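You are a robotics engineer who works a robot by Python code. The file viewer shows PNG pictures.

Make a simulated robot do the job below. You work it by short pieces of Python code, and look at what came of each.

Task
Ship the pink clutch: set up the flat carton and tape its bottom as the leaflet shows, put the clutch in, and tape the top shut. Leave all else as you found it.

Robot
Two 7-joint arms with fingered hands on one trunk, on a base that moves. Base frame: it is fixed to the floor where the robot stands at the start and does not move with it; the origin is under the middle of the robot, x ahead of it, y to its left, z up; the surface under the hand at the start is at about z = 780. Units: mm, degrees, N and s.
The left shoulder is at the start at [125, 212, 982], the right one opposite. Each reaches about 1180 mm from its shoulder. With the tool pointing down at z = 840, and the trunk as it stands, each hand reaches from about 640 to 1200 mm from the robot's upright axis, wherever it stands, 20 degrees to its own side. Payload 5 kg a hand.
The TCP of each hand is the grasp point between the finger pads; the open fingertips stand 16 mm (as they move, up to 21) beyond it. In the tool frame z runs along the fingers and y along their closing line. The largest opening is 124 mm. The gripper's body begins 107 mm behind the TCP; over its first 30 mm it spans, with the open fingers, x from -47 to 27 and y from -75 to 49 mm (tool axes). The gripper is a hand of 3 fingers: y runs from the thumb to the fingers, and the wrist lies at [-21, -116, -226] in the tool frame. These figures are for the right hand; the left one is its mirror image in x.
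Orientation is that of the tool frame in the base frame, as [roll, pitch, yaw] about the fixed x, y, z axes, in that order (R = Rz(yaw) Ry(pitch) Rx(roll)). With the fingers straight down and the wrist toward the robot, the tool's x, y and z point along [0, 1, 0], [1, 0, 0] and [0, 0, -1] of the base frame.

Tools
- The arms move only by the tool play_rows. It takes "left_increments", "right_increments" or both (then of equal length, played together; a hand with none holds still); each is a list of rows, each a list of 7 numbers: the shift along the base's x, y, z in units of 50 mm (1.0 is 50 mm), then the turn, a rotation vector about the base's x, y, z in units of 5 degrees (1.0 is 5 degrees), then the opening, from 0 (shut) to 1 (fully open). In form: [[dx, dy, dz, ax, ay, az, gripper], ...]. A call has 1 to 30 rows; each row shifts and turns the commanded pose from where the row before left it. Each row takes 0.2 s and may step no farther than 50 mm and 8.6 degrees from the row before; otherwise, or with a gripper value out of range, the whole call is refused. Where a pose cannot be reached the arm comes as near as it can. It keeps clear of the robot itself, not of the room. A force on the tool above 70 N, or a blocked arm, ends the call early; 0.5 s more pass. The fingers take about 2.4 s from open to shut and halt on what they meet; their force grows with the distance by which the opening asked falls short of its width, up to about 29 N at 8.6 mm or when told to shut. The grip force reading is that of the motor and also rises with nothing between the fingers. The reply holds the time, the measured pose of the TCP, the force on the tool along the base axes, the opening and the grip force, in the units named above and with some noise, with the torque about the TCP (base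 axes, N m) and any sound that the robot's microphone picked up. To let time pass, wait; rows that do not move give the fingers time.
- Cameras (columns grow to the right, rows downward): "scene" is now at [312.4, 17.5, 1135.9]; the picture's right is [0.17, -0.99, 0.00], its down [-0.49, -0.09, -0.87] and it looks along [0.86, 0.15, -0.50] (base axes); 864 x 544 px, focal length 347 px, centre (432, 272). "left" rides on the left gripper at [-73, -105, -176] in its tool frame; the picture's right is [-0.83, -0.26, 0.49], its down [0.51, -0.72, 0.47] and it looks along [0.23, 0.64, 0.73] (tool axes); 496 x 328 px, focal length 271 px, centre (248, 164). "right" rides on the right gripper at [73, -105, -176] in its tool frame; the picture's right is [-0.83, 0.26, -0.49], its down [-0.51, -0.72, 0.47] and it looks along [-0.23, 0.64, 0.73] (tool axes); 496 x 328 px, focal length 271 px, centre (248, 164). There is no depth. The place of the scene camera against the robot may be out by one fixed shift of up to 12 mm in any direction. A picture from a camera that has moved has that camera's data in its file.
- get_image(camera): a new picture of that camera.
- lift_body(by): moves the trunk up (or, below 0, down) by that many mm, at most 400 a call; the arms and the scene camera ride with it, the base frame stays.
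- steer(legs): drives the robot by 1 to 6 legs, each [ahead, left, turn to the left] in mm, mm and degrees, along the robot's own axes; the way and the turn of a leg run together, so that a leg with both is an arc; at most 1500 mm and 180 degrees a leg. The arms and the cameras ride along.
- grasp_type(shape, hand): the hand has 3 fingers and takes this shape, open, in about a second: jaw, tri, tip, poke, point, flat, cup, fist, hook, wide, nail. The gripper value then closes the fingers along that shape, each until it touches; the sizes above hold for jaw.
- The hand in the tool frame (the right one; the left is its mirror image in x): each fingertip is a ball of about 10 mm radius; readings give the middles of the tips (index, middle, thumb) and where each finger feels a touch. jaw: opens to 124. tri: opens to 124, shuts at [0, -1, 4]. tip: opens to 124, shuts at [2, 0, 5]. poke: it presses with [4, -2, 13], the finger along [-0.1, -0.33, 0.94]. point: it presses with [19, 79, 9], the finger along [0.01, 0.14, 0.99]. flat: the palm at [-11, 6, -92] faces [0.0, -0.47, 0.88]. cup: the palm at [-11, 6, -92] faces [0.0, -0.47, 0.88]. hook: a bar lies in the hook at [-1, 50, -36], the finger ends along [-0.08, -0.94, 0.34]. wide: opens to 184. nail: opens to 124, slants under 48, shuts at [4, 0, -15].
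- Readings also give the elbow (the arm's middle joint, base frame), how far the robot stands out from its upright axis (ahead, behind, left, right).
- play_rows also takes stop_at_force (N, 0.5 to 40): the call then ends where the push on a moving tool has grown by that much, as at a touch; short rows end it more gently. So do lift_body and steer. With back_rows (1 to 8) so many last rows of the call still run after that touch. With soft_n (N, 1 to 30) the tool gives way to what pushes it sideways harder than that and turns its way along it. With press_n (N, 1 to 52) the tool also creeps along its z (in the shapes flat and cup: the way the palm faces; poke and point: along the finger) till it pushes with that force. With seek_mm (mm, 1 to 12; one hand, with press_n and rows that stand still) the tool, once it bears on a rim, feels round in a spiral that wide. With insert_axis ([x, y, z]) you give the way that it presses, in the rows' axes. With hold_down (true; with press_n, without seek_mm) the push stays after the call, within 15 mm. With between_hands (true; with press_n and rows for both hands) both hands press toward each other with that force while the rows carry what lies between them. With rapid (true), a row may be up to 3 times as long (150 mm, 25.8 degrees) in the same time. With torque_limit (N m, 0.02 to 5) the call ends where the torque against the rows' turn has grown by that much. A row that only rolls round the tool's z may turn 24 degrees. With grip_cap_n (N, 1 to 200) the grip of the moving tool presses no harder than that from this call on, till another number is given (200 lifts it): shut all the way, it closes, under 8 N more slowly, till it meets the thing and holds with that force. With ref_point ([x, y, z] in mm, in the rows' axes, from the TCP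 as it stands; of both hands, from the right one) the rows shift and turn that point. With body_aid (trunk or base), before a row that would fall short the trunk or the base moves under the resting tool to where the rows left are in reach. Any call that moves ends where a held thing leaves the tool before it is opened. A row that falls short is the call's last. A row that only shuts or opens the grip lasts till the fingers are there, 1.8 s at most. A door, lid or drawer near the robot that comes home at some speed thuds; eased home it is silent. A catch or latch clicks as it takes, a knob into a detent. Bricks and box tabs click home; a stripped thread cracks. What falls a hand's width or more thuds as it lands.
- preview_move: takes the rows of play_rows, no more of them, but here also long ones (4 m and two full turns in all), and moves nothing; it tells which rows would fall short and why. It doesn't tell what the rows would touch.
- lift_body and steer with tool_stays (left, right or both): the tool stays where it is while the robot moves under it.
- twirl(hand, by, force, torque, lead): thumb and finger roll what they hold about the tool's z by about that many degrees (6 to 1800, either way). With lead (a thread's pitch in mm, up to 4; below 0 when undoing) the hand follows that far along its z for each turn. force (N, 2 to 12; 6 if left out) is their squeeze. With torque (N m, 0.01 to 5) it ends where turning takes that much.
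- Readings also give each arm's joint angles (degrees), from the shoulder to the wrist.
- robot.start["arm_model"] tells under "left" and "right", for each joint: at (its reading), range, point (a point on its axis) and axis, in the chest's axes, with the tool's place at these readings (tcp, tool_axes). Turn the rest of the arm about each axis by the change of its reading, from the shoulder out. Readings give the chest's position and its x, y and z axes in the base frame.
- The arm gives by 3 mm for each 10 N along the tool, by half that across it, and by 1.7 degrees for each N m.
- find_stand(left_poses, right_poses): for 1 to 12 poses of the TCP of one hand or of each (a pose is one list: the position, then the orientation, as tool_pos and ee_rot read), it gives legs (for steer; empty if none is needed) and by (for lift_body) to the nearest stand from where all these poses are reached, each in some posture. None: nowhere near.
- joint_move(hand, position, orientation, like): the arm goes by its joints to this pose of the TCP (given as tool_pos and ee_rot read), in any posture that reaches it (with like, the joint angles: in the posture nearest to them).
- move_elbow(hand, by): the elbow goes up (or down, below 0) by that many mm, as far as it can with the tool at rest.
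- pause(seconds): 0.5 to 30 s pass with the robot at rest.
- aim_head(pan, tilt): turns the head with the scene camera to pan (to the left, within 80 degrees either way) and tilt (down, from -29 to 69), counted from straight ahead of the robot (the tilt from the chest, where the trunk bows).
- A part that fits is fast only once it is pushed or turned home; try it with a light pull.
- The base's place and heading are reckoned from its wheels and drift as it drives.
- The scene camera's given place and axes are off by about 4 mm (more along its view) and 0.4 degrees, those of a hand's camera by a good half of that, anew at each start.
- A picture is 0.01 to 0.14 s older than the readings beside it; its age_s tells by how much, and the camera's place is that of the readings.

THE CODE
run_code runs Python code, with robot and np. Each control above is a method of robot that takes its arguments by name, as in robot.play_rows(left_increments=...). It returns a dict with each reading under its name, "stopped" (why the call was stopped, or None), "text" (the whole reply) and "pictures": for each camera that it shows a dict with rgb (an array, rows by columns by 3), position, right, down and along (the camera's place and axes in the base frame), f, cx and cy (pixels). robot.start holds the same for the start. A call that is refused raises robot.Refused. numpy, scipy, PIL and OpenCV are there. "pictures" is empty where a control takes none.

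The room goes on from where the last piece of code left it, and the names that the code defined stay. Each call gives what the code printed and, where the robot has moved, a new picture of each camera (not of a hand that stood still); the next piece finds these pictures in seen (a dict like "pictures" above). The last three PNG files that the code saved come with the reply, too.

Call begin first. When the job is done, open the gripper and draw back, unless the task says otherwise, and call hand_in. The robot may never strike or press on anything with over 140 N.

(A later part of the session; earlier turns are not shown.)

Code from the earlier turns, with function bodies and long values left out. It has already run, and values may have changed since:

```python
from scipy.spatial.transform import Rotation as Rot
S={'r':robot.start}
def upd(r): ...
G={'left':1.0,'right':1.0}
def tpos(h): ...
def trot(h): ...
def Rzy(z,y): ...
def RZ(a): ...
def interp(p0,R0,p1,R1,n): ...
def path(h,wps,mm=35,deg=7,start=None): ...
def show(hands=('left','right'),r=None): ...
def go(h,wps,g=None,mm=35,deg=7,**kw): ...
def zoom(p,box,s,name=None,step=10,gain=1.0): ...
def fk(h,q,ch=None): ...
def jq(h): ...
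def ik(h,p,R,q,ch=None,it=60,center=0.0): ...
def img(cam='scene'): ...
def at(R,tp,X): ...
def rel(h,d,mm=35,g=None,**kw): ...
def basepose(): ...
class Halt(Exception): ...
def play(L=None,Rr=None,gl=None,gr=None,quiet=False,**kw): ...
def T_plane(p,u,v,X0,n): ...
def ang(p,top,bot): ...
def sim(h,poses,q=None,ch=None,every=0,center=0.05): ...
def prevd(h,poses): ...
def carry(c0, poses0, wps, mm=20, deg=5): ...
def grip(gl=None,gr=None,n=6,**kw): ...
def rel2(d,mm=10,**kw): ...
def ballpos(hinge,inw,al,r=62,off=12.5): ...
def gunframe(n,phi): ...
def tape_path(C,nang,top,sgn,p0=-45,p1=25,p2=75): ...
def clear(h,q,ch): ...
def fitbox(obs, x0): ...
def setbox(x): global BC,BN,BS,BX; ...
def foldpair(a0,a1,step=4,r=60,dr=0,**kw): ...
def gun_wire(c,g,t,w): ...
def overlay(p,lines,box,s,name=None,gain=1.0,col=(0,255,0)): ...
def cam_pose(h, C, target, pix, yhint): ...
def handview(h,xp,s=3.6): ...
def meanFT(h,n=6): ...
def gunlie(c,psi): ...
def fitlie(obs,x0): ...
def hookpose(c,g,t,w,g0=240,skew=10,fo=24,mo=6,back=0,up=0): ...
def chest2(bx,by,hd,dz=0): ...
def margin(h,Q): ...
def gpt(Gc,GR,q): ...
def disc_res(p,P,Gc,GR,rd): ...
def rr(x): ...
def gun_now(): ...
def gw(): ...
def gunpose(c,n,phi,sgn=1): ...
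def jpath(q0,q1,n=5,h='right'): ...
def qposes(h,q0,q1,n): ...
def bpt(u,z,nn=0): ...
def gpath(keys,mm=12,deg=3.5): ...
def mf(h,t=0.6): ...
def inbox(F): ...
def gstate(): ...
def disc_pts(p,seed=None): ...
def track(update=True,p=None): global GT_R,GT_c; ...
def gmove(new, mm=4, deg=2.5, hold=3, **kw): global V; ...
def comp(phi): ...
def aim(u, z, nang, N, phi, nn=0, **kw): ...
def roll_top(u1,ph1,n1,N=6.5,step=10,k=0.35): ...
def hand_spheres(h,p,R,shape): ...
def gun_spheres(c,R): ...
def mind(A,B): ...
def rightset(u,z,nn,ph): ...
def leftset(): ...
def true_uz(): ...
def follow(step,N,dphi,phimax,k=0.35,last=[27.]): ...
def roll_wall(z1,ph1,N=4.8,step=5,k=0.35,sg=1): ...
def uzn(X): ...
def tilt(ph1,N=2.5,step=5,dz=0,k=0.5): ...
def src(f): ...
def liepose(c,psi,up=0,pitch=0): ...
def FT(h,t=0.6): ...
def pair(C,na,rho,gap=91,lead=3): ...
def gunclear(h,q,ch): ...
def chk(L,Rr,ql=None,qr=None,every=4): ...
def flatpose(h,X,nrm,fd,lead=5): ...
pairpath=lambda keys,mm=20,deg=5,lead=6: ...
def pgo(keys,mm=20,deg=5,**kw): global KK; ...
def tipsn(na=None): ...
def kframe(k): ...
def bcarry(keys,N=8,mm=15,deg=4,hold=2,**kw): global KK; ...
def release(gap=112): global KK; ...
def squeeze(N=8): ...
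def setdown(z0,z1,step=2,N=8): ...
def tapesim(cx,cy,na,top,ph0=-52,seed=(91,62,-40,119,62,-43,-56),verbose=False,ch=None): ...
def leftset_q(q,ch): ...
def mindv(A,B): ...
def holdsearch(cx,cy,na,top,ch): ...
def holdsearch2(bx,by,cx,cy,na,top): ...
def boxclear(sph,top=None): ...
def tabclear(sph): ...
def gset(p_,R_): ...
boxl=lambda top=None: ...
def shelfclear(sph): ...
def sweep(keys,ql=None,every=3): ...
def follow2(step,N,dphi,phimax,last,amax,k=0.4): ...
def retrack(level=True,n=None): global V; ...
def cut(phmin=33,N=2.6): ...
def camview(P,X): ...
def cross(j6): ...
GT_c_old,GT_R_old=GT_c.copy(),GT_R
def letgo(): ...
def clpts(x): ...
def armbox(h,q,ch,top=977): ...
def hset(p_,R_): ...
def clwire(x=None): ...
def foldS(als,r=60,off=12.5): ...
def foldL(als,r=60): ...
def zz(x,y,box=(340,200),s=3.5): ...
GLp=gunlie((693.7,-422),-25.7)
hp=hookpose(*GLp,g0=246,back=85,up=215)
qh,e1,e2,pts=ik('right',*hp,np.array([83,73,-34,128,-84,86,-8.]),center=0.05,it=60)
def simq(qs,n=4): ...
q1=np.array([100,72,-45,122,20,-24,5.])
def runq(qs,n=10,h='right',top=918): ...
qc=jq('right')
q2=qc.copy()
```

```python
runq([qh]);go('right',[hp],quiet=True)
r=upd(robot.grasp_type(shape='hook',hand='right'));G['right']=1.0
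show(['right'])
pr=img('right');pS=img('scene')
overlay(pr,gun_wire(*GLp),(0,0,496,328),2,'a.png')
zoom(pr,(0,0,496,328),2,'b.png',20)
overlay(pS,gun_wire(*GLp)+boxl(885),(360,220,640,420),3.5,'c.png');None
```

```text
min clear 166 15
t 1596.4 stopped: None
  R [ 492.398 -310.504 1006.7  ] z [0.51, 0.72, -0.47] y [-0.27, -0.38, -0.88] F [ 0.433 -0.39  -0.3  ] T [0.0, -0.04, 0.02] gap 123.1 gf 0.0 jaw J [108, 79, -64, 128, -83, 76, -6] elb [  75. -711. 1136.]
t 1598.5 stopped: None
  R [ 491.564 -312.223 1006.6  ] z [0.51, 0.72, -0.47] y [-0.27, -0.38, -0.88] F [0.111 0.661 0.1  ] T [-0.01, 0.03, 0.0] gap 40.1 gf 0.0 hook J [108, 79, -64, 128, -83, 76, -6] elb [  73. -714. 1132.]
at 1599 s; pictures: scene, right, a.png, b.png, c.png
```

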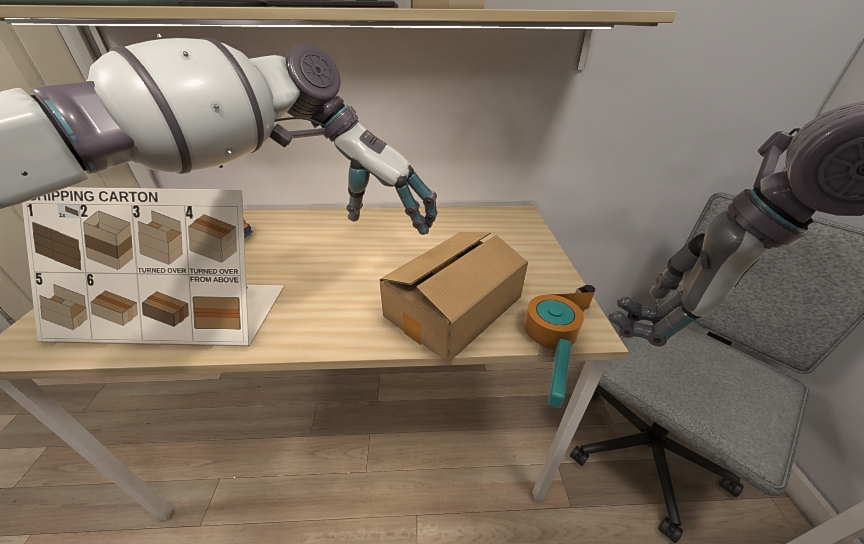

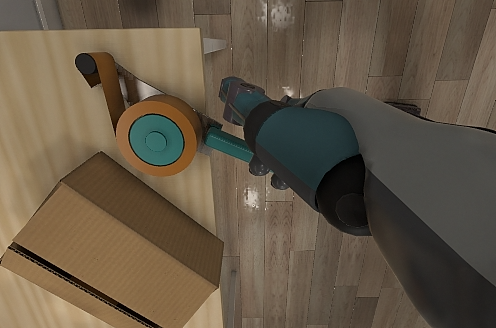

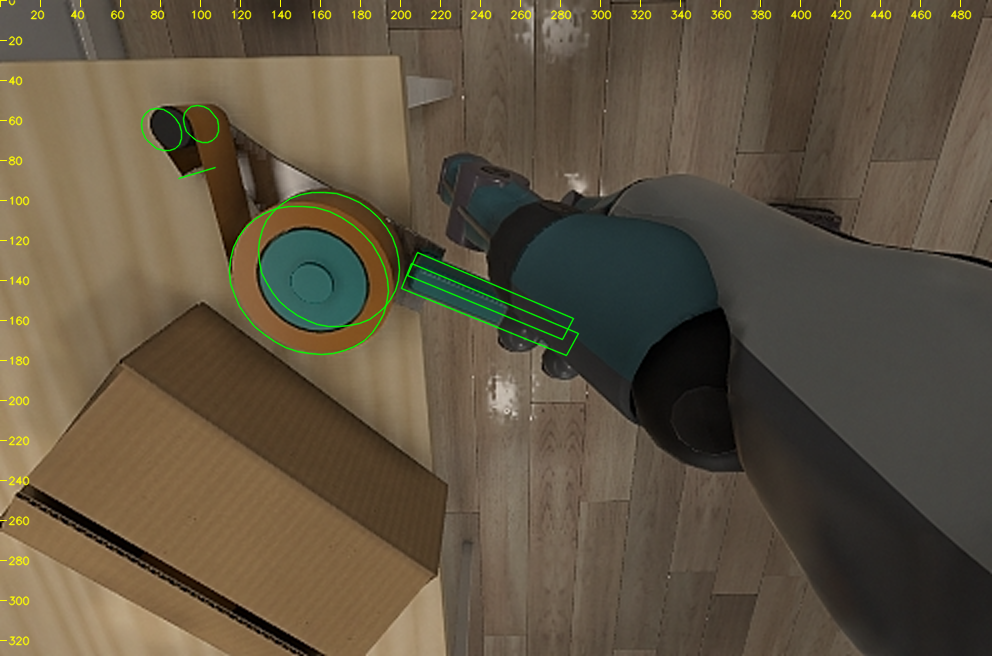

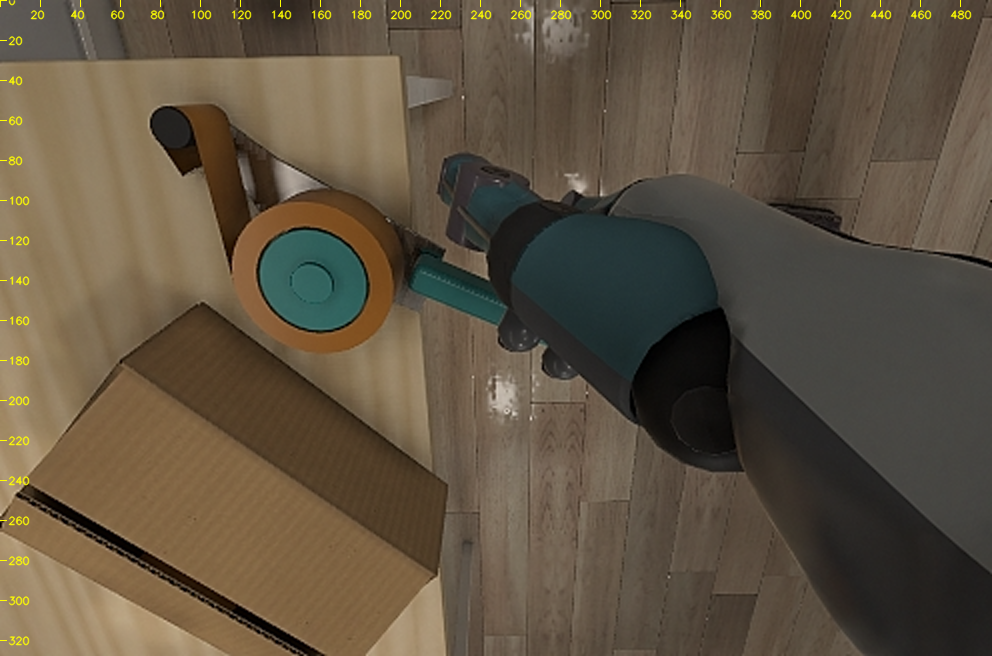

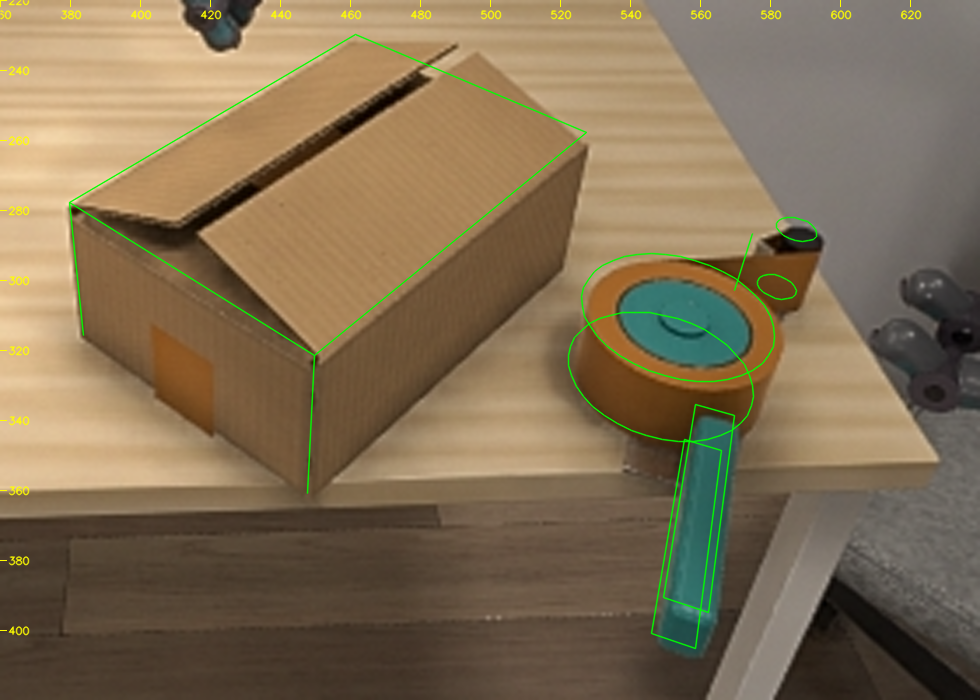

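```python
x=fitlie([(pr,85.5,63.5,(0,0,24)),(pr,156.2,140,(109.6,59.9,24)),(pr,204.5,144,(168,41,14))],[693.7,-422,-25.7])
GX=x.copy();GL=gunlie(x[:2],x[2])
GT_c=GT_c_old.copy();GT_R=GT_R_old
for b in (70,40,12,0):
    h_=hookpose(*GL,g0=246,back=b);print(b,h_[0].round(1),h_[1].as_matrix()[:,2].round(2),h_[1].as_matrix()[:,1].round(2),round(boxclear(hand_spheres('right',*h_,'hook'),915)),round(tabclear(hand_spheres('right',*h_,'hook'))))
lp=liepose(x[:2],x[2],4);print('lie',lp[0].round(1),lp[1].as_matrix()[:,2].round(2),lp[1].as_matrix()[:,1].round(2))
# release pose mapped from old gun pose (696,-400,-23)
Rz_=RZ(x[2]+23)
relp=(np.r_[x[:2],0]+Rz_.apply(np.array([528,-225,790.])-[696,-400,0]),Rz_*Rzy([.65,.68,-.34],[-.18,-.29,-.94]));print('rel',relp[0].round(1),relp[1].as_matrix()[:,2].round(2),relp[1].as_matrix()[:,1].round(2))
print(round(boxclear(hand_spheres('right',*relp,'hook'),915)))
ps=path('right',[hookpose(*GL,g0=246,back=85,up=100),hookpose(*GL,g0=246,back=75,up=0),hookpose(*GL,g0=246,back=12),relp,lp],25,5)
Q,w=sim('right',ps,every=3);print(w)
```

```text
gun [ 688.224 -424.355  -26.428] [-0.6 -0.7  1.4  1.2 -0.7 -0.2]
70 [ 494.4 -298.7  793. ] [ 0.52  0.71 -0.47] [-0.28 -0.38 -0.88] 199 43
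40 [ 507.8 -271.8  793. ] [ 0.52  0.71 -0.47] [-0.28 -0.38 -0.88] 170 29
12 [ 520.2 -246.7  793. ] [ 0.52  0.71 -0.47] [-0.28 -0.38 -0.88] 144 17
0 [ 525.6 -236.   793. ] [ 0.52  0.71 -0.47] [-0.28 -0.38 -0.88] 132 12
lie [ 534.9 -237.   780.6] [ 0.7   0.61 -0.37] [-0.17 -0.36 -0.92]
rel [ 531.  -239.6  790. ] [ 0.69  0.64 -0.34] [-0.2  -0.28 -0.94]
133
0 [105.  80. -65. 128. -85.  73.  -7.] err 0 0 elb [  67. -715. 1131.] wr [ 389. -417. 1192.]
3 [100.  80. -69. 129. -91.  66.  -7.] err 0 0 elb [  60. -716. 1119.] wr [ 386. -416. 1124.]
6 [ 94.  79. -72. 128. -97.  61.  -7.] err 0 0 elb [  65. -714. 1103.] wr [ 387. -412. 1061.]
9 [  90.   77.  -74.  126. -103.   56.   -6.] err 0 0 elb [  75. -708. 1082.] wr [ 389. -407. 1001.]
12 [  91.   69.  -73.  124. -107.   60.    0.] err 0 0 elb [ 131. -684. 1051.] wr [ 417. -350. 1001.]
15 [  85.   69.  -73.  128. -124.   52.   17.] err 0 0 elb [ 119. -685. 1036.] wr [ 384. -336.  974.]
17 [  85.   67.  -73.  128. -130.   57.   19.] err 0 0 elb [ 131. -677. 1025.] wr [ 383. -317.  968.]
3.990701813424107e-05
at 1599 s; pictures: none, as the robot has not moved
```

```python
go('right',[hookpose(*GL,g0=246,back=85,up=100),hookpose(*GL,g0=246,back=75,up=0)],mm=22,deg=5,quiet=True)
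go('right',[hookpose(*GL,g0=246,back=12)],mm=8,deg=3,stop_at_force=4)
pS=img('scene');overlay(pS,gun_wire(*GL),(480,260,680,440),4.5,'c.png');None
```

```text
t 1604.3 stopped: None
  R [ 520.366 -244.65   792.5  ] z [0.53, 0.71, -0.47] y [-0.28, -0.38, -0.88] F [0.714 0.741 0.   ] T [-0.02, 0.03, -0.01] gap 39.8 gf 0.0 hook J [97, 69, -79, 124, -106, 59, 2] elb [ 135. -685. 1056.]
at 1604 s; pictures: scene, right, c.png
```

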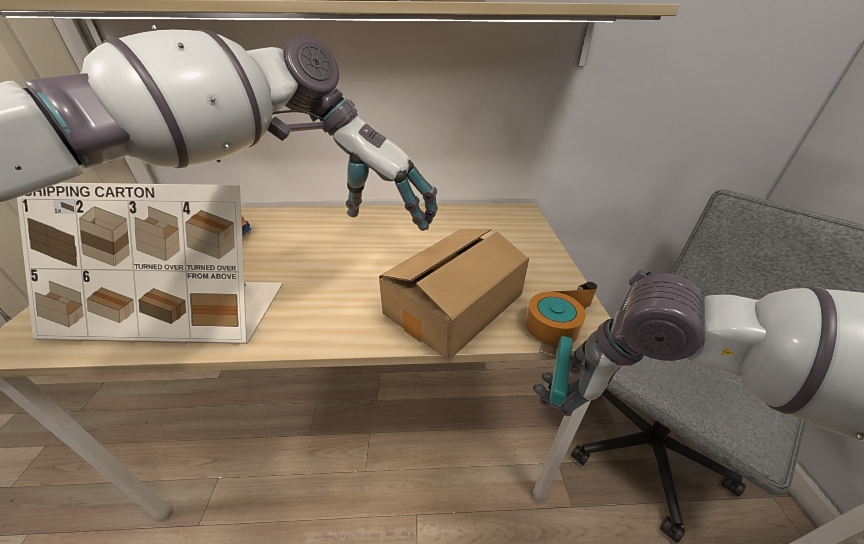

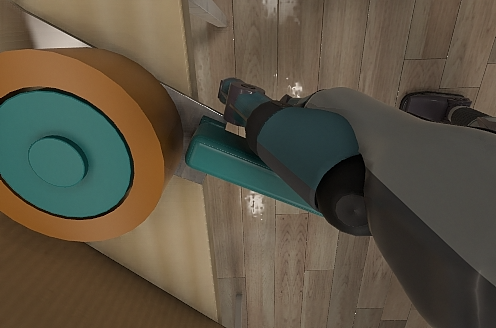

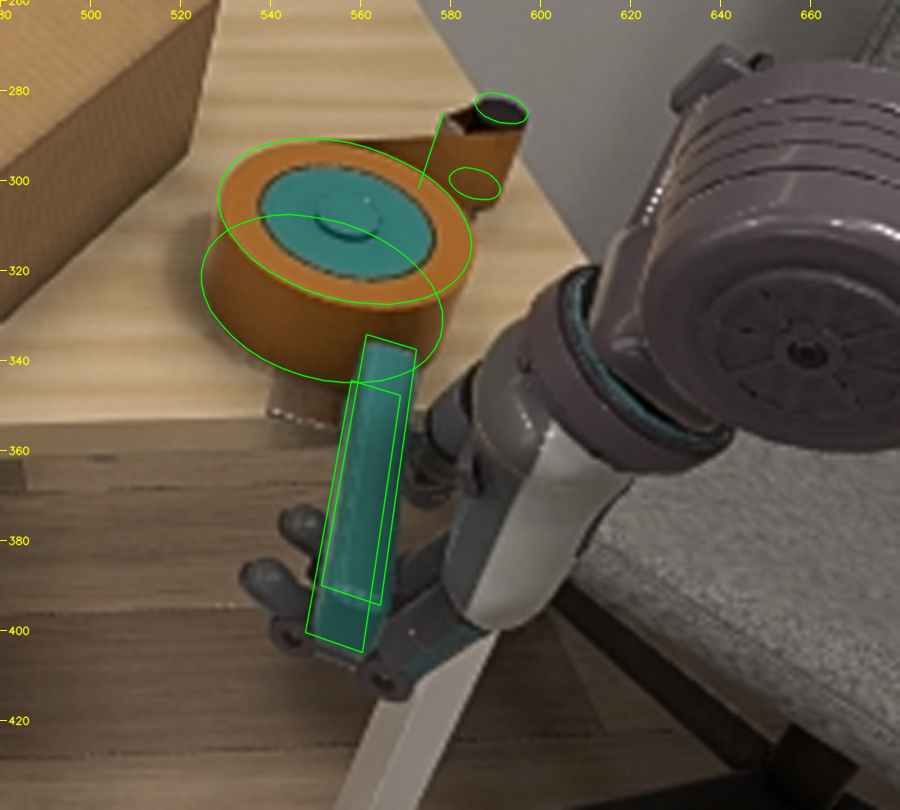

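```python
go('right',[relp],mm=3,deg=1.5,stop_at_force=3)
print(FT('right'))
seq=[(0.6,0.0),(0.45,0.15),(0.33,0.35),(0.22,0.6),(0.1,0.85),(0.0,1.0)]
pp=interp(*relp,*lp,20)
for g_,f in seq:
    P_=relp if f==0 else pp[int(round(f*20))-1]
    play(Rr=[P_]*4,gr=g_,quiet=True);F,Tq=FT('right',0.5);print(g_,tpos('right').round(1),F,Tq.round(2),S['r']['right_grip_force'],S['r'].get('right_touch'))
    if np.linalg.norm(F)>12: break
pS=img('scene');overlay(pS,gun_wire(*GL),(480,260,680,440),4.5,'c.png');None
```

```text
t 1606.7 stopped: None
  R [ 530.439 -240.315  789.6  ] z [0.69, 0.64, -0.33] y [-0.19, -0.28, -0.94] F [-0.587  0.552  1.3  ] T [-0.01, 0.05, 0.02] gap 39.8 gf 0.0 hook J [92, 70, -80, 128, -124, 50, 18] elb [ 123. -689. 1049.]
(array([-0.248, -0.044,  0.28 ]), array([-0.004, -0.022,  0.   ]))
0.6 [ 532.8 -240.1  790.3] [-0.106 -0.576  0.15 ] [-0.01  0.03  0.01] 0.1 None
0.45 [ 531.2 -237.8  788.8] [ 0.61   0.605 -0.17 ] [0.   0.   0.05] 0.1 [[13.4, 16.3, -49.8], None, [29.7, 0.6, -75.2]]
0.33 [ 531.5 -239.4  787. ] [0.025 0.499 0.1  ] [ 0.04 -0.02 -0.03] 5.0 [[14.9, 13.9, -51.2], None, [28.0, -1.1, -76.5]]
0.22 [ 534.  -238.8  783.6] [-0.5   -0.142 -0.18 ] [ 0.06 -0.06 -0.09] 6.5 [[13.1, 9.1, -53.8], None, [29.9, -1.5, -76.5]]
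0.1 [ 533.3 -238.3  781.6] [ 0.381 -1.316  0.38 ] [ 0.07 -0.04 -0.07] 9.4 [[12.8, 6.5, -56.5], [-11.8, 6.6, -66.4], [30.0, -2.8, -79.7]]
0.0 [ 535.2 -236.   781.2] [ 0.444 -1.213  0.1  ] [ 0.06 -0.09 -0.06] 28.9 [[12.8, 2.5, -58.1], [-11.8, 5.4, -68.2], [28.5, -4.8, -80.9]]
at 1617 s; pictures: scene, right, c.png
```

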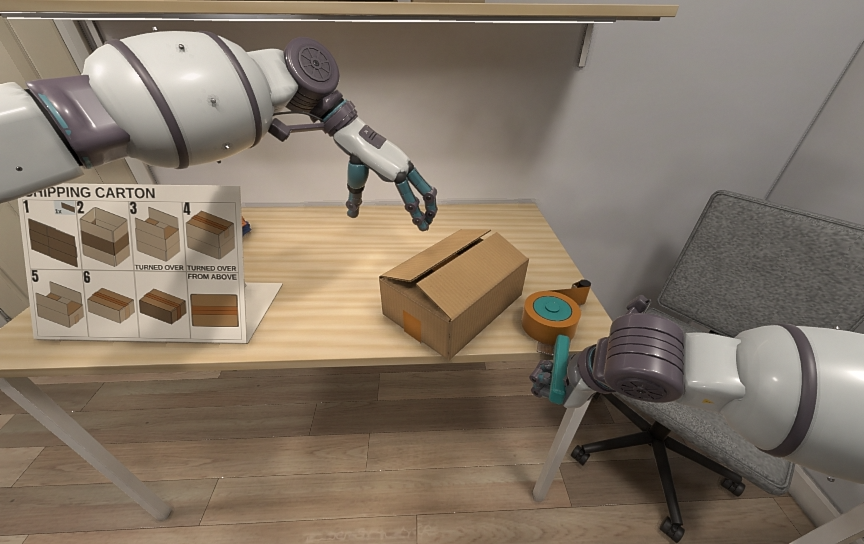

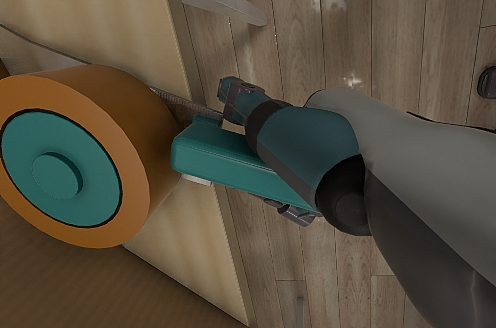

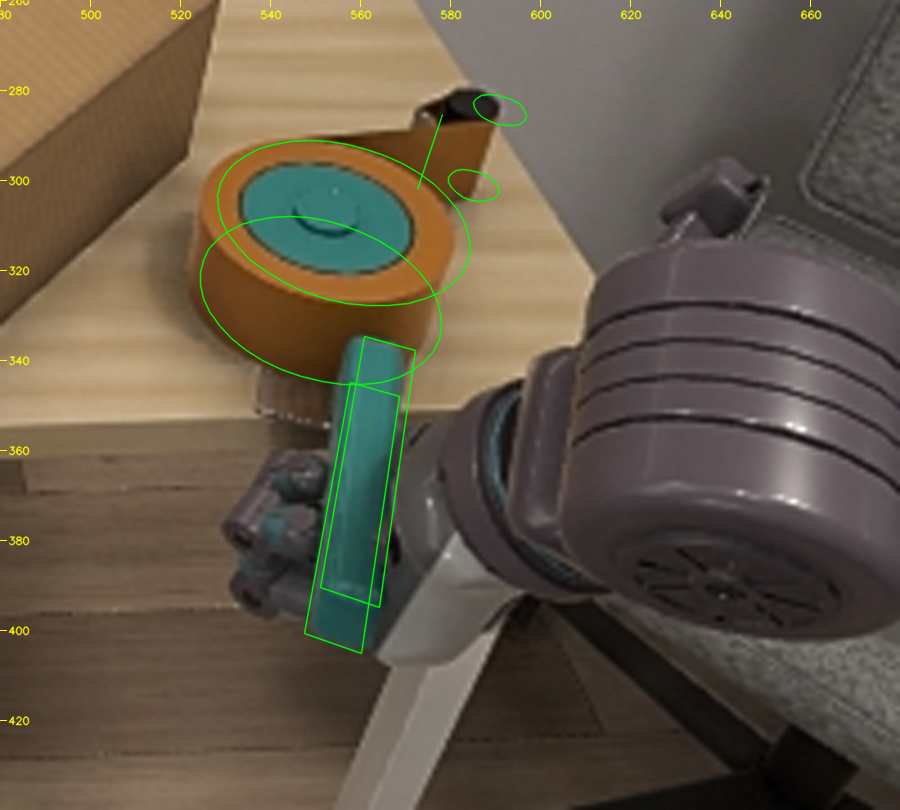

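```python
rel('right',[0,0,14],mm=2.5,quiet=True);print(FT('right'),S['r'].get('right_touch'))
rel('right',[0,0,30],mm=5,quiet=True);print(FT('right'),S['r'].get('right_touch'))
pr=track()
print(GT_c,GT_R.as_matrix(),gun_now()[0])
pS=img('scene');overlay(pS,gw(),(480,220,680,420),4.5,'c.png');overlay(pr,gw(),(0,0,496,328),2,'a.png');None
```

```text
(array([ 0.237, -0.022, -3.55 ]), array([0.295, 0.268, 0.01 ])) [[12.5, 1.4, -58.6], [-11.8, 4.9, -69.0], [28.7, -3.7, -80.4]]
(array([ 0.056, -0.182, -4.18 ]), array([0.314, 0.274, 0.05 ])) [[12.0, 0.9, -59.1], [-11.6, 5.1, -68.3], [28.3, -4.5, -80.6]]
track: roller moved (g,t,n) [-2.031 10.129 10.875] rot [ 2.299  2.949 -2.416] rms 0.21
[239.959  19.213  -4.667] [[-0.912 -0.369 -0.181]
 [-0.037 -0.365  0.93 ]
 [-0.409  0.855  0.319]] [ 696.798 -412.998  842.762]
at 1622 s; pictures: scene, right, c.png, a.png
```

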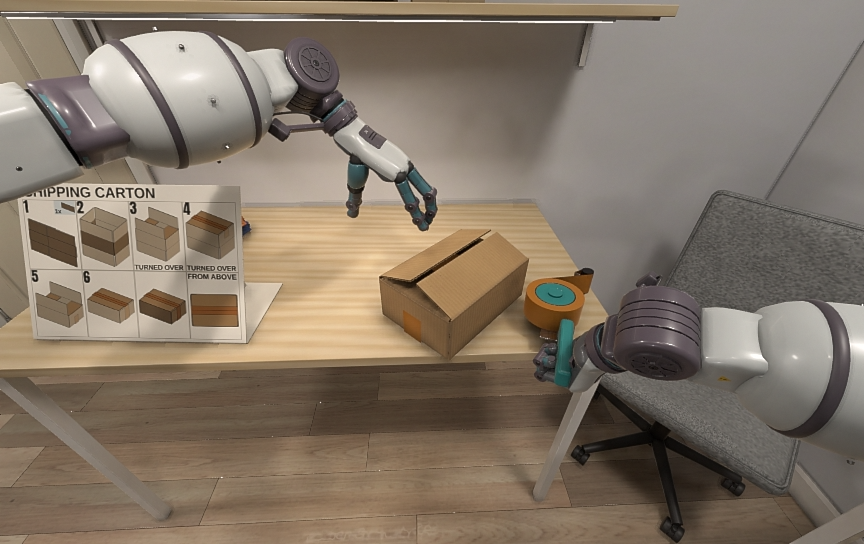

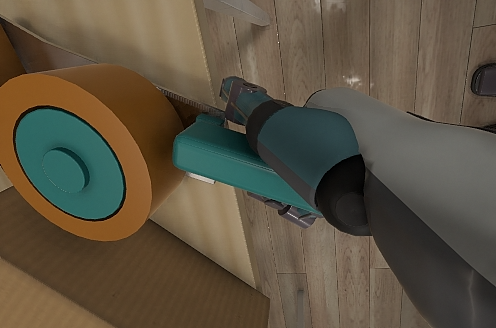

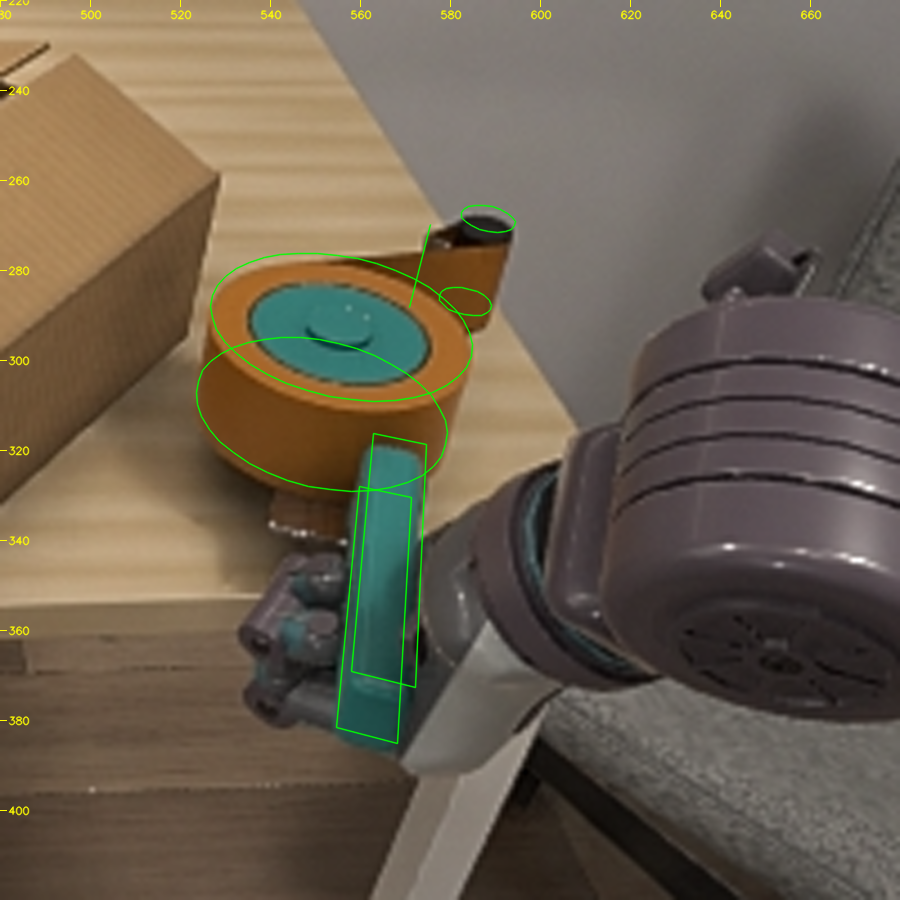

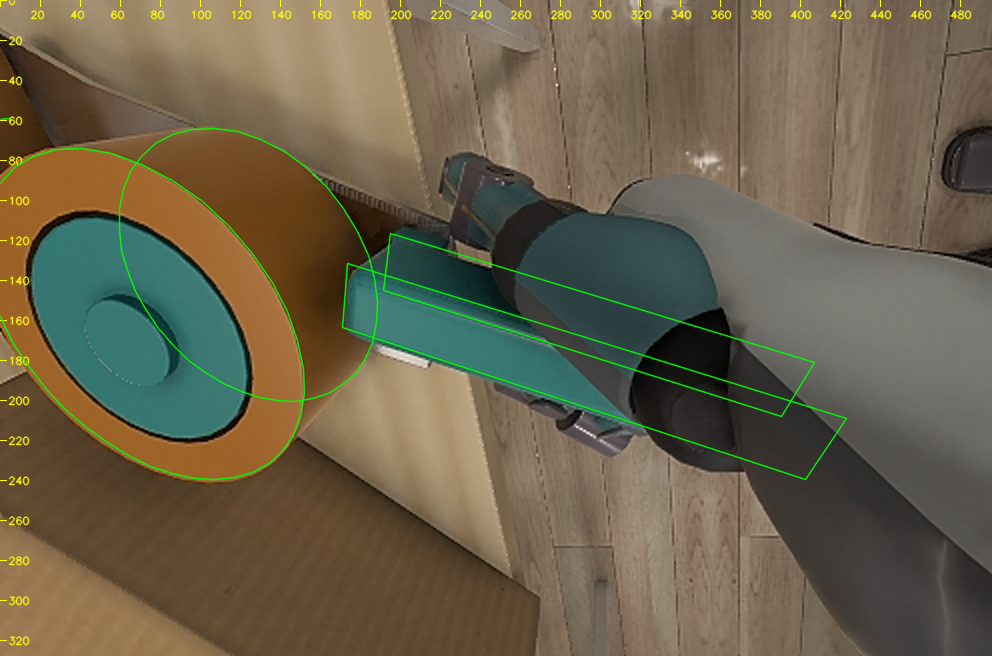

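```python
rel('right',[-10,0,150],mm=14)
def simg(qs,n=4,qc=None,top=918):
    qc=jq('right') if qc is None else qc;LS=leftset()
    for q in qs:
        for f in np.linspace(0,1,n+1)[1:]:
            qq=qc*(1-f)+np.array(q)*f;p_,R_,ax,pt=fk('right',qq);Rr_=Rot.from_matrix(R_);hs=gset(p_,Rr_);GM=(Rr_*GT_R).as_matrix()
            print(qq.round().astype(int).tolist(),'tcp',p_.round(),'roller',(p_+R_@GT_c).round(),'g',GM[:,0].round(1),'wr',pt[5].round(),'elbz',pt[3].round()[2],'box %.0f shelf %.0f tab %.0f left %.0f'%(boxclear(hs,top),shelfclear(hs),tabclear(hs),mindv(LS,hs)))
        qc=np.array(q,float)
qt=ik('right',*gunpose(bpt(-10,1020,-130),BN,0),np.array([91,62,-40,119,62,-43,-56.]),center=0.05,it=80)[0];print(qt)
qc=jq('right');qb=qc.copy();qb[4:]=(-90,58,40);qc_=qc.copy();qc_[4:]=(-62,30,52);qd=qc_.copy();qd[5]=-22
simg([qb,qc_,qd,qt],3)
```

```text
t 1624.6 stopped: None
  R [ 526.193 -234.294  974.6  ] z [0.7, 0.61, -0.37] y [-0.17, -0.36, -0.92] F [ 0.507  0.051 -5.3  ] T [0.35, 0.29, 0.01] gap 3.4 gf 29.2 hook J [106, 70, -69, 135, -108, 71, 18] elb [ 142. -690. 1106.]
   > right_touch: [[11.9, 1.0, -59.3], [-12.0, 4.6, -68.7], [28.0, -3.6, -80.0]]
[108.833  49.312 -43.847 113.37   49.869 -71.472 -38.36 ]
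[106, 70, -69, 135, -102, 66, 25] tcp [ 513. -216.  973.] roller [ 659. -406.  947.] g [-0.9  0.5  0.2] wr [ 372. -317. 1160.] elbz 1103.0 box 61 shelf 380 tab 134 left 208
[106, 70, -69, 135, -96, 62, 33] tcp [ 501. -198.  976.] roller [ 625. -391.  904.] g [-0.8  0.5  0.4] wr [ 372. -317. 1160.] elbz 1103.0 box 58 shelf 410 tab 96 left 208
[106, 70, -69, 135, -90, 58, 40] tcp [ 489. -181.  979.] roller [ 585. -369.  865.] g [-0.7  0.5  0.5] wr [ 372. -317. 1160.] elbz 1103.0 box 59 shelf 440 tab 58 left 210
[106, 70, -69, 135, -81, 49, 44] tcp [ 475. -145. 1003.] roller [ 547. -304.  837.] g [-0.6  0.3  0.7] wr [ 372. -317. 1160.] elbz 1103.0 box 43 shelf 459 tab 35 left 189
[106, 70, -69, 135, -71, 39, 48] tcp [ 468. -118. 1033.] roller [ 506. -237.  827.] g [-0.5  0.2  0.9] wr [ 372. -317. 1160.] elbz 1103.0 box 30 shelf 471 tab 54 left 174
[106, 70, -69, 135, -62, 30, 52] tcp [ 467. -100. 1065.] roller [ 466. -172.  836.] g [-0.3  0.   0.9] wr [ 372. -317. 1160.] elbz 1103.0 box 25 shelf 475 tab 88 left 164
[106, 70, -69, 135, -62, 13, 52] tcp [ 504. -101. 1131.] roller [ 522. -116.  891.] g [-0.4 -0.1  0.9] wr [ 372. -317. 1160.] elbz 1103.0 box 9 shelf 403 tab 100 left 101
[106, 70, -69, 135, -62, -5, 52] tcp [ 534. -123. 1196.] roller [578. -84. 963.] g [-0.6 -0.3  0.8] wr [ 372. -317. 1160.] elbz 1103.0 box 27 shelf 332 tab 165 left 70
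[106, 70, -69, 135, -62, -22, 52] tcp [ 552. -164. 1257.] roller [ 628.  -79. 1045.] g [-0.7 -0.4  0.6] wr [ 372. -317. 1160.] elbz 1103.0 box 107 shelf 271 tab 245 left 30
[107, 63, -61, 128, -25, -38, 22] tcp [ 646. -251. 1322.] roller [ 736. -148. 1124.] g [-0.7 -0.3  0.6] wr [ 418. -306. 1222.] elbz 1097.0 box 184 shelf 158 tab 322 left 95
[108, 56, -52, 120, 13, -55, -8] tcp [ 708. -306. 1296.] roller [ 741. -215. 1076.] g [-0.5 -0.1  0.9] wr [ 454. -301. 1288.] elbz 1093.0 box 137 shelf 148 tab 275 left 138
[109, 49, -44, 113, 50, -71, -38] tcp [ 706. -282. 1238.] roller [ 616. -230. 1020.] g [-0. -0.  1.] wr [ 480. -304. 1354.] elbz 1091.0 box 90 shelf 190 tab 225 left 156
at 1625 s; pictures: scene, right
```

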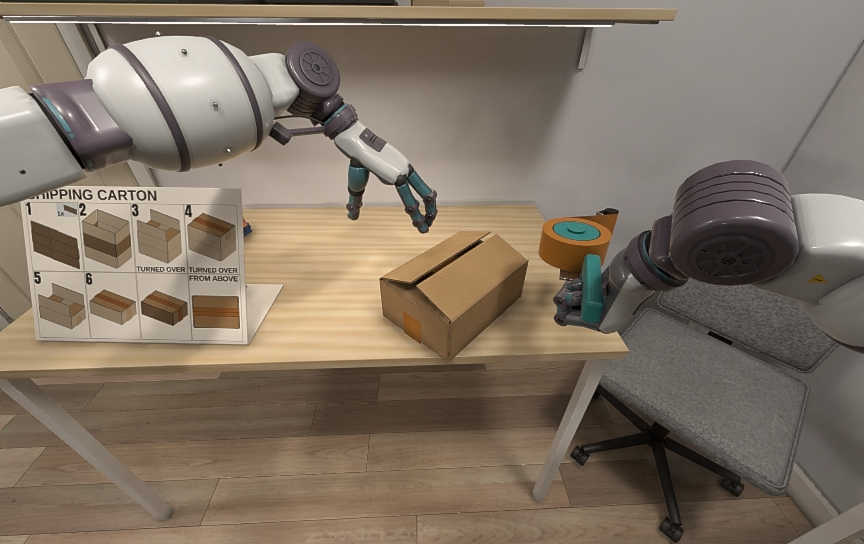

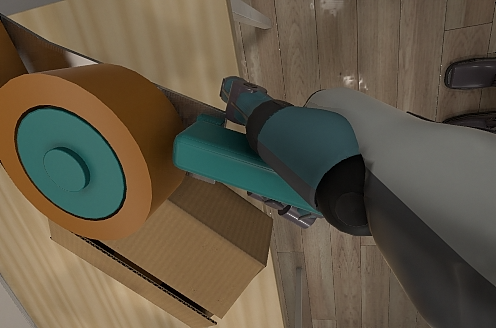

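```python
Pn=(tpos('right')+[10,-60,100],trot('right'))
Q,w=sim('right',path('right',[Pn],15,5));qa=Q[-1];print(qa,w)
qb=qa.copy();qb[4:]=(qa[4]+16,qa[5]-16,qa[6]+22);qc_=qa.copy();qc_[4:]=(-55,28,48);qd=qc_.copy();qd[5]=-22
simg([qa,qb,qc_,qd,qt],3)
```

```text
[113.416  74.152 -62.59  129.159 -93.187  76.508   7.843] 1.725944361912203e-05
[108, 71, -67, 133, -103, 73, 14] tcp [ 532. -256. 1005.] roller [ 692. -436. 1025.] g [-0.9  0.4  0.1] wr [ 380. -336. 1193.] elbz 1115.0 box 98 shelf 312 tab 188 left 224
[111, 73, -65, 131, -98, 75, 11] tcp [ 536. -276. 1039.] roller [ 696. -455. 1059.] g [-0.9  0.4  0.1] wr [ 384. -355. 1227.] elbz 1126.0 box 130 shelf 283 tab 221 left 242
[113, 74, -63, 129, -93, 77, 8] tcp [ 536. -294. 1075.] roller [ 697. -473. 1094.] g [-0.9  0.4  0.1] wr [ 384. -376. 1262.] elbz 1137.0 box 165 shelf 258 tab 256 left 263
[113, 74, -63, 129, -88, 71, 15] tcp [ 531. -271. 1082.] roller [ 680. -459. 1059.] g [-0.9  0.4  0.2] wr [ 384. -376. 1262.] elbz 1137.0 box 153 shelf 293 tab 245 left 249
[113, 74, -63, 129, -83, 66, 23] tcp [ 526. -250. 1092.] roller [ 658. -440. 1024.] g [-0.8  0.5  0.3] wr [ 384. -376. 1262.] elbz 1137.0 box 141 shelf 310 tab 216 left 235
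[113, 74, -63, 129, -77, 61, 30] tcp [ 520. -231. 1103.] roller [ 631. -413.  991.] g [-0.8  0.4  0.5] wr [ 384. -376. 1262.] elbz 1137.0 box 130 shelf 329 tab 185 left 220
[113, 74, -63, 129, -70, 50, 36] tcp [ 518. -200. 1136.] roller [ 610. -351.  972.] g [-0.7  0.3  0.6] wr [ 384. -376. 1262.] elbz 1137.0 box 116 shelf 333 tab 168 left 185
[113, 74, -63, 129, -62, 39, 42] tcp [ 519. -179. 1173.] roller [ 586. -285.  968.] g [-0.6  0.2  0.8] wr [ 384. -376. 1262.] elbz 1137.0 box 87 shelf 335 tab 167 left 158
[113, 74, -63, 129, -55, 28, 48] tcp [ 524. -169. 1212.] roller [ 561. -220.  980.] g [-0.5 -0.   0.9] wr [ 384. -376. 1262.] elbz 1137.0 box 71 shelf 332 tab 183 left 141
[113, 74, -63, 129, -55, 11, 48] tcp [ 550. -183. 1278.] roller [ 613. -185. 1046.] g [-0.6 -0.1  0.8] wr [ 384. -376. 1262.] elbz 1137.0 box 113 shelf 271 tab 250 left 116
[113, 74, -63, 129, -55, -5, 48] tcp [ 566. -216. 1341.] roller [ 658. -173. 1123.] g [-0.7 -0.2  0.6] wr [ 384. -376. 1262.] elbz 1137.0 box 186 shelf 224 tab 324 left 109
[113, 74, -63, 129, -55, -22, 48] tcp [ 569. -263. 1396.] roller [ 694. -185. 1205.] g [-0.8 -0.3  0.5] wr [ 384. -376. 1262.] elbz 1137.0 box 266 shelf 201 tab 404 left 154
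[112, 66, -56, 124, -20, -38, 19] tcp [ 642. -324. 1416.] roller [ 760. -226. 1230.] g [-0.8 -0.2  0.6] wr [ 420. -350. 1294.] elbz 1124.0 box 289 shelf 127 tab 427 left 216
[110, 58, -50, 119, 15, -55, -10] tcp [ 705. -341. 1341.] roller [ 749. -247. 1124.] g [-0.5 -0.1  0.8] wr [ 452. -325. 1326.] elbz 1109.0 box 185 shelf 126 tab 323 left 187
[109, 49, -44, 113, 50, -71, -38] tcp [ 706. -282. 1238.] roller [ 616. -230. 1020.] g [-0. -0.  1.] wr [ 480. -304. 1354.] elbz 1091.0 box 90 shelf 190 tab 225 left 156
at 1625 s; pictures: none, as the robot has not moved
```

```python
go('right',[Pn],mm=14)
qa=jq('right');qb=qa.copy();qb[4:]=(qa[4]+16,qa[5]-16,qa[6]+22);qc_=qa.copy();qc_[4:]=(-55,28,48)
def rung(qs,top=918,dq=5,d6=3.2,mn=35):
    h='right';qc=jq(h);off=tpos(h)-fk(h,qc)[0];ps=[]
    for q in qs:
        m=max(2,int(np.ceil(max(np.abs(q-qc).max()/dq,abs(q[5]-qc[5])/d6))));ps+=qposes(h,qc,q,m);qc=q
    ps=[(p_+off,R_) for p_,R_ in ps];LS=leftset()
    mc=min(min(boxclear(gset(*x),top),shelfclear(gset(*x)),tabclear(gset(*x)),mindv(LS,gset(*x))) for x in ps);print('min clear',round(mc),len(ps))
    if mc<mn: raise Halt('near')
    return play(Rr=ps)
rung([qb,qc_]);None
```

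```text
t 1626.8 stopped: None
  R [ 534.736 -296.096 1073.8  ] z [0.7, 0.61, -0.37] y [-0.17, -0.36, -0.92] F [ 0.574  0.175 -4.4  ] T [0.34, 0.3, -0.01] gap 3.4 gf 28.6 hook J [115, 75, -64, 129, -93, 76, 8] elb [ 112. -705. 1137.]
   > right_touch: [[13.1, 0.9, -59.4], [-11.9, 4.0, -69.1], [27.2, -4.2, -80.2]]
min clear 73 15
t 1630.6 stopped: None
  R [ 524.945 -171.724 1209.7  ] z [0.85, 0.53, 0.04] y [-0.48, 0.8, -0.35] F [ 0.441 -0.074 -3.7  ] T [0.15, 0.05, -0.03] gap 3.3 gf 29.2 hook J [102, 73, -51, 129, -60, 31, 50] elb [ 117. -700. 1116.]
   > right_touch: [[13.1, 0.9, -59.9], [-11.3, 4.4, -68.7], [28.7, -4.0, -80.8]]
at 1631 s; pictures: scene, right
```

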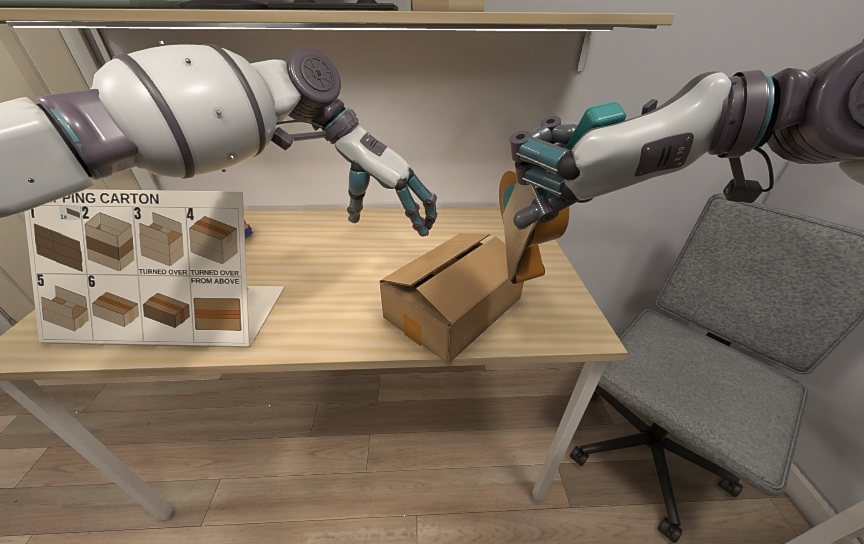

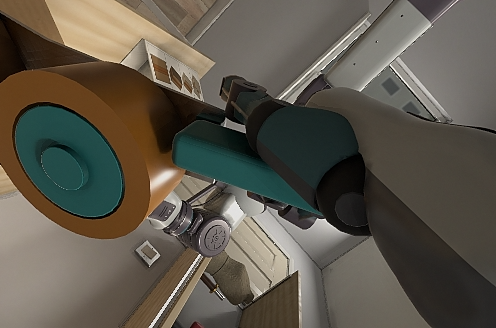

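```python
qd=jq('right');qd[5]=-22
rung([qd])
print(jq('right'))
if jq('right')[5]<-10:
    rung([qt])
```

```text
min clear 72 17
t 1634.5 stopped: None
  R [ 561.082 -269.742 1403.9  ] z [0.81, -0.03, 0.59] y [-0.14, 0.96, 0.24] F [ 0.175 -0.574 -4.   ] T [-0.15, 0.27, 0.03] gap 2.8 gf 29.1 hook J [106, 74, -55, 129, -62, -22, 53] elb [ 108. -702. 1124.]
   > right_touch: [[12.1, 0.1, -61.4], [-12.1, 3.5, -70.4], [27.9, -5.3, -82.6]]
[105.8  74.  -54.9 129.1 -61.6 -22.   53.4]
min clear 95 23
t 1639.8 stopped: None
  R [ 704.366 -279.057 1246.5  ] z [0.83, -0.39, -0.39] y [0.41, 0.91, -0.03] F [-0.154  0.162 -3.7  ] T [-0.05, -0.16, 0.03] gap 2.5 gf 29.1 hook J [136, 58, -80, 114, 54, -56, -24] elb [ 226. -639. 1224.]
   > right_touch: [[11.5, -1.6, -61.1], [-12.1, 2.1, -70.1], [28.0, -5.1, -82.0]]
at 1640 s; pictures: scene, right
```

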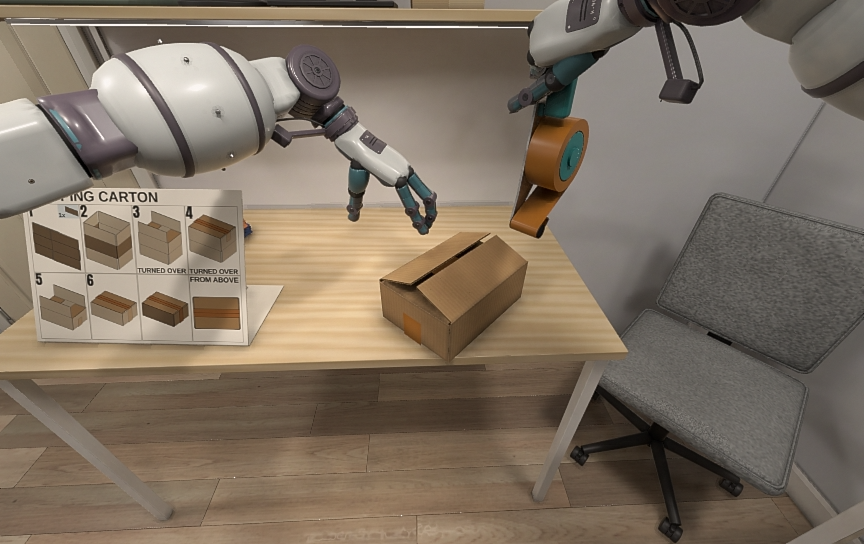

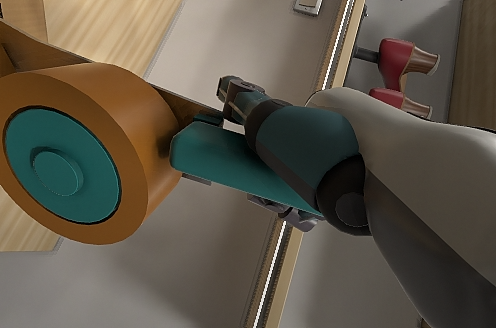

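```python
r=upd(robot.steer(legs=[[66,0,0]]));print(basepose());show()
pr=track();print(GT_c,gstate())
pS=img('scene');pl=img('left')
overlay(pS,gw()+boxl(885),(340,90,620,410),3,'a.png');overlay(pl,boxl(885),(0,0,496,328),2,'b.png');None
```

```text
(array([-62.547, -38.259]), -0.7)
t 1641.4 stopped: None
  L [779.464   1.352 997.   ] z [0.16, -0.04, -0.99] y [-0.31, -0.95, -0.01] F [0.066 0.125 0.1  ] T [-0.0, -0.03, -0.01] gap 118.3 gf 0.0 jaw J [127, 32, -89, 74, 123, -72, -72] elb [ 451.  390. 1186.]
  R [ 768.792 -279.437 1247.6  ] z [0.83, -0.39, -0.4] y [0.41, 0.91, -0.03] F [-0.242  0.449 -3.8  ] T [-0.05, -0.2, -0.01] gap 2.5 gf 29.0 hook J [136, 58, -80, 114, 54, -56, -24] elb [ 292. -639. 1224.]
   > right_touch: [[12.0, -1.4, -60.8], [-12.3, 1.5, -69.8], [27.5, -5.2, -81.9]]
track: roller moved (g,t,n) [-2.212  0.977 -7.025] rot [-0.719 -1.314 -0.234] rms 0.21
[242.885  12.403  -5.17 ] [ -55.248 1026.729  -87.386    0.663]
at 1641 s; pictures: scene, right, left, a.png, b.png
```

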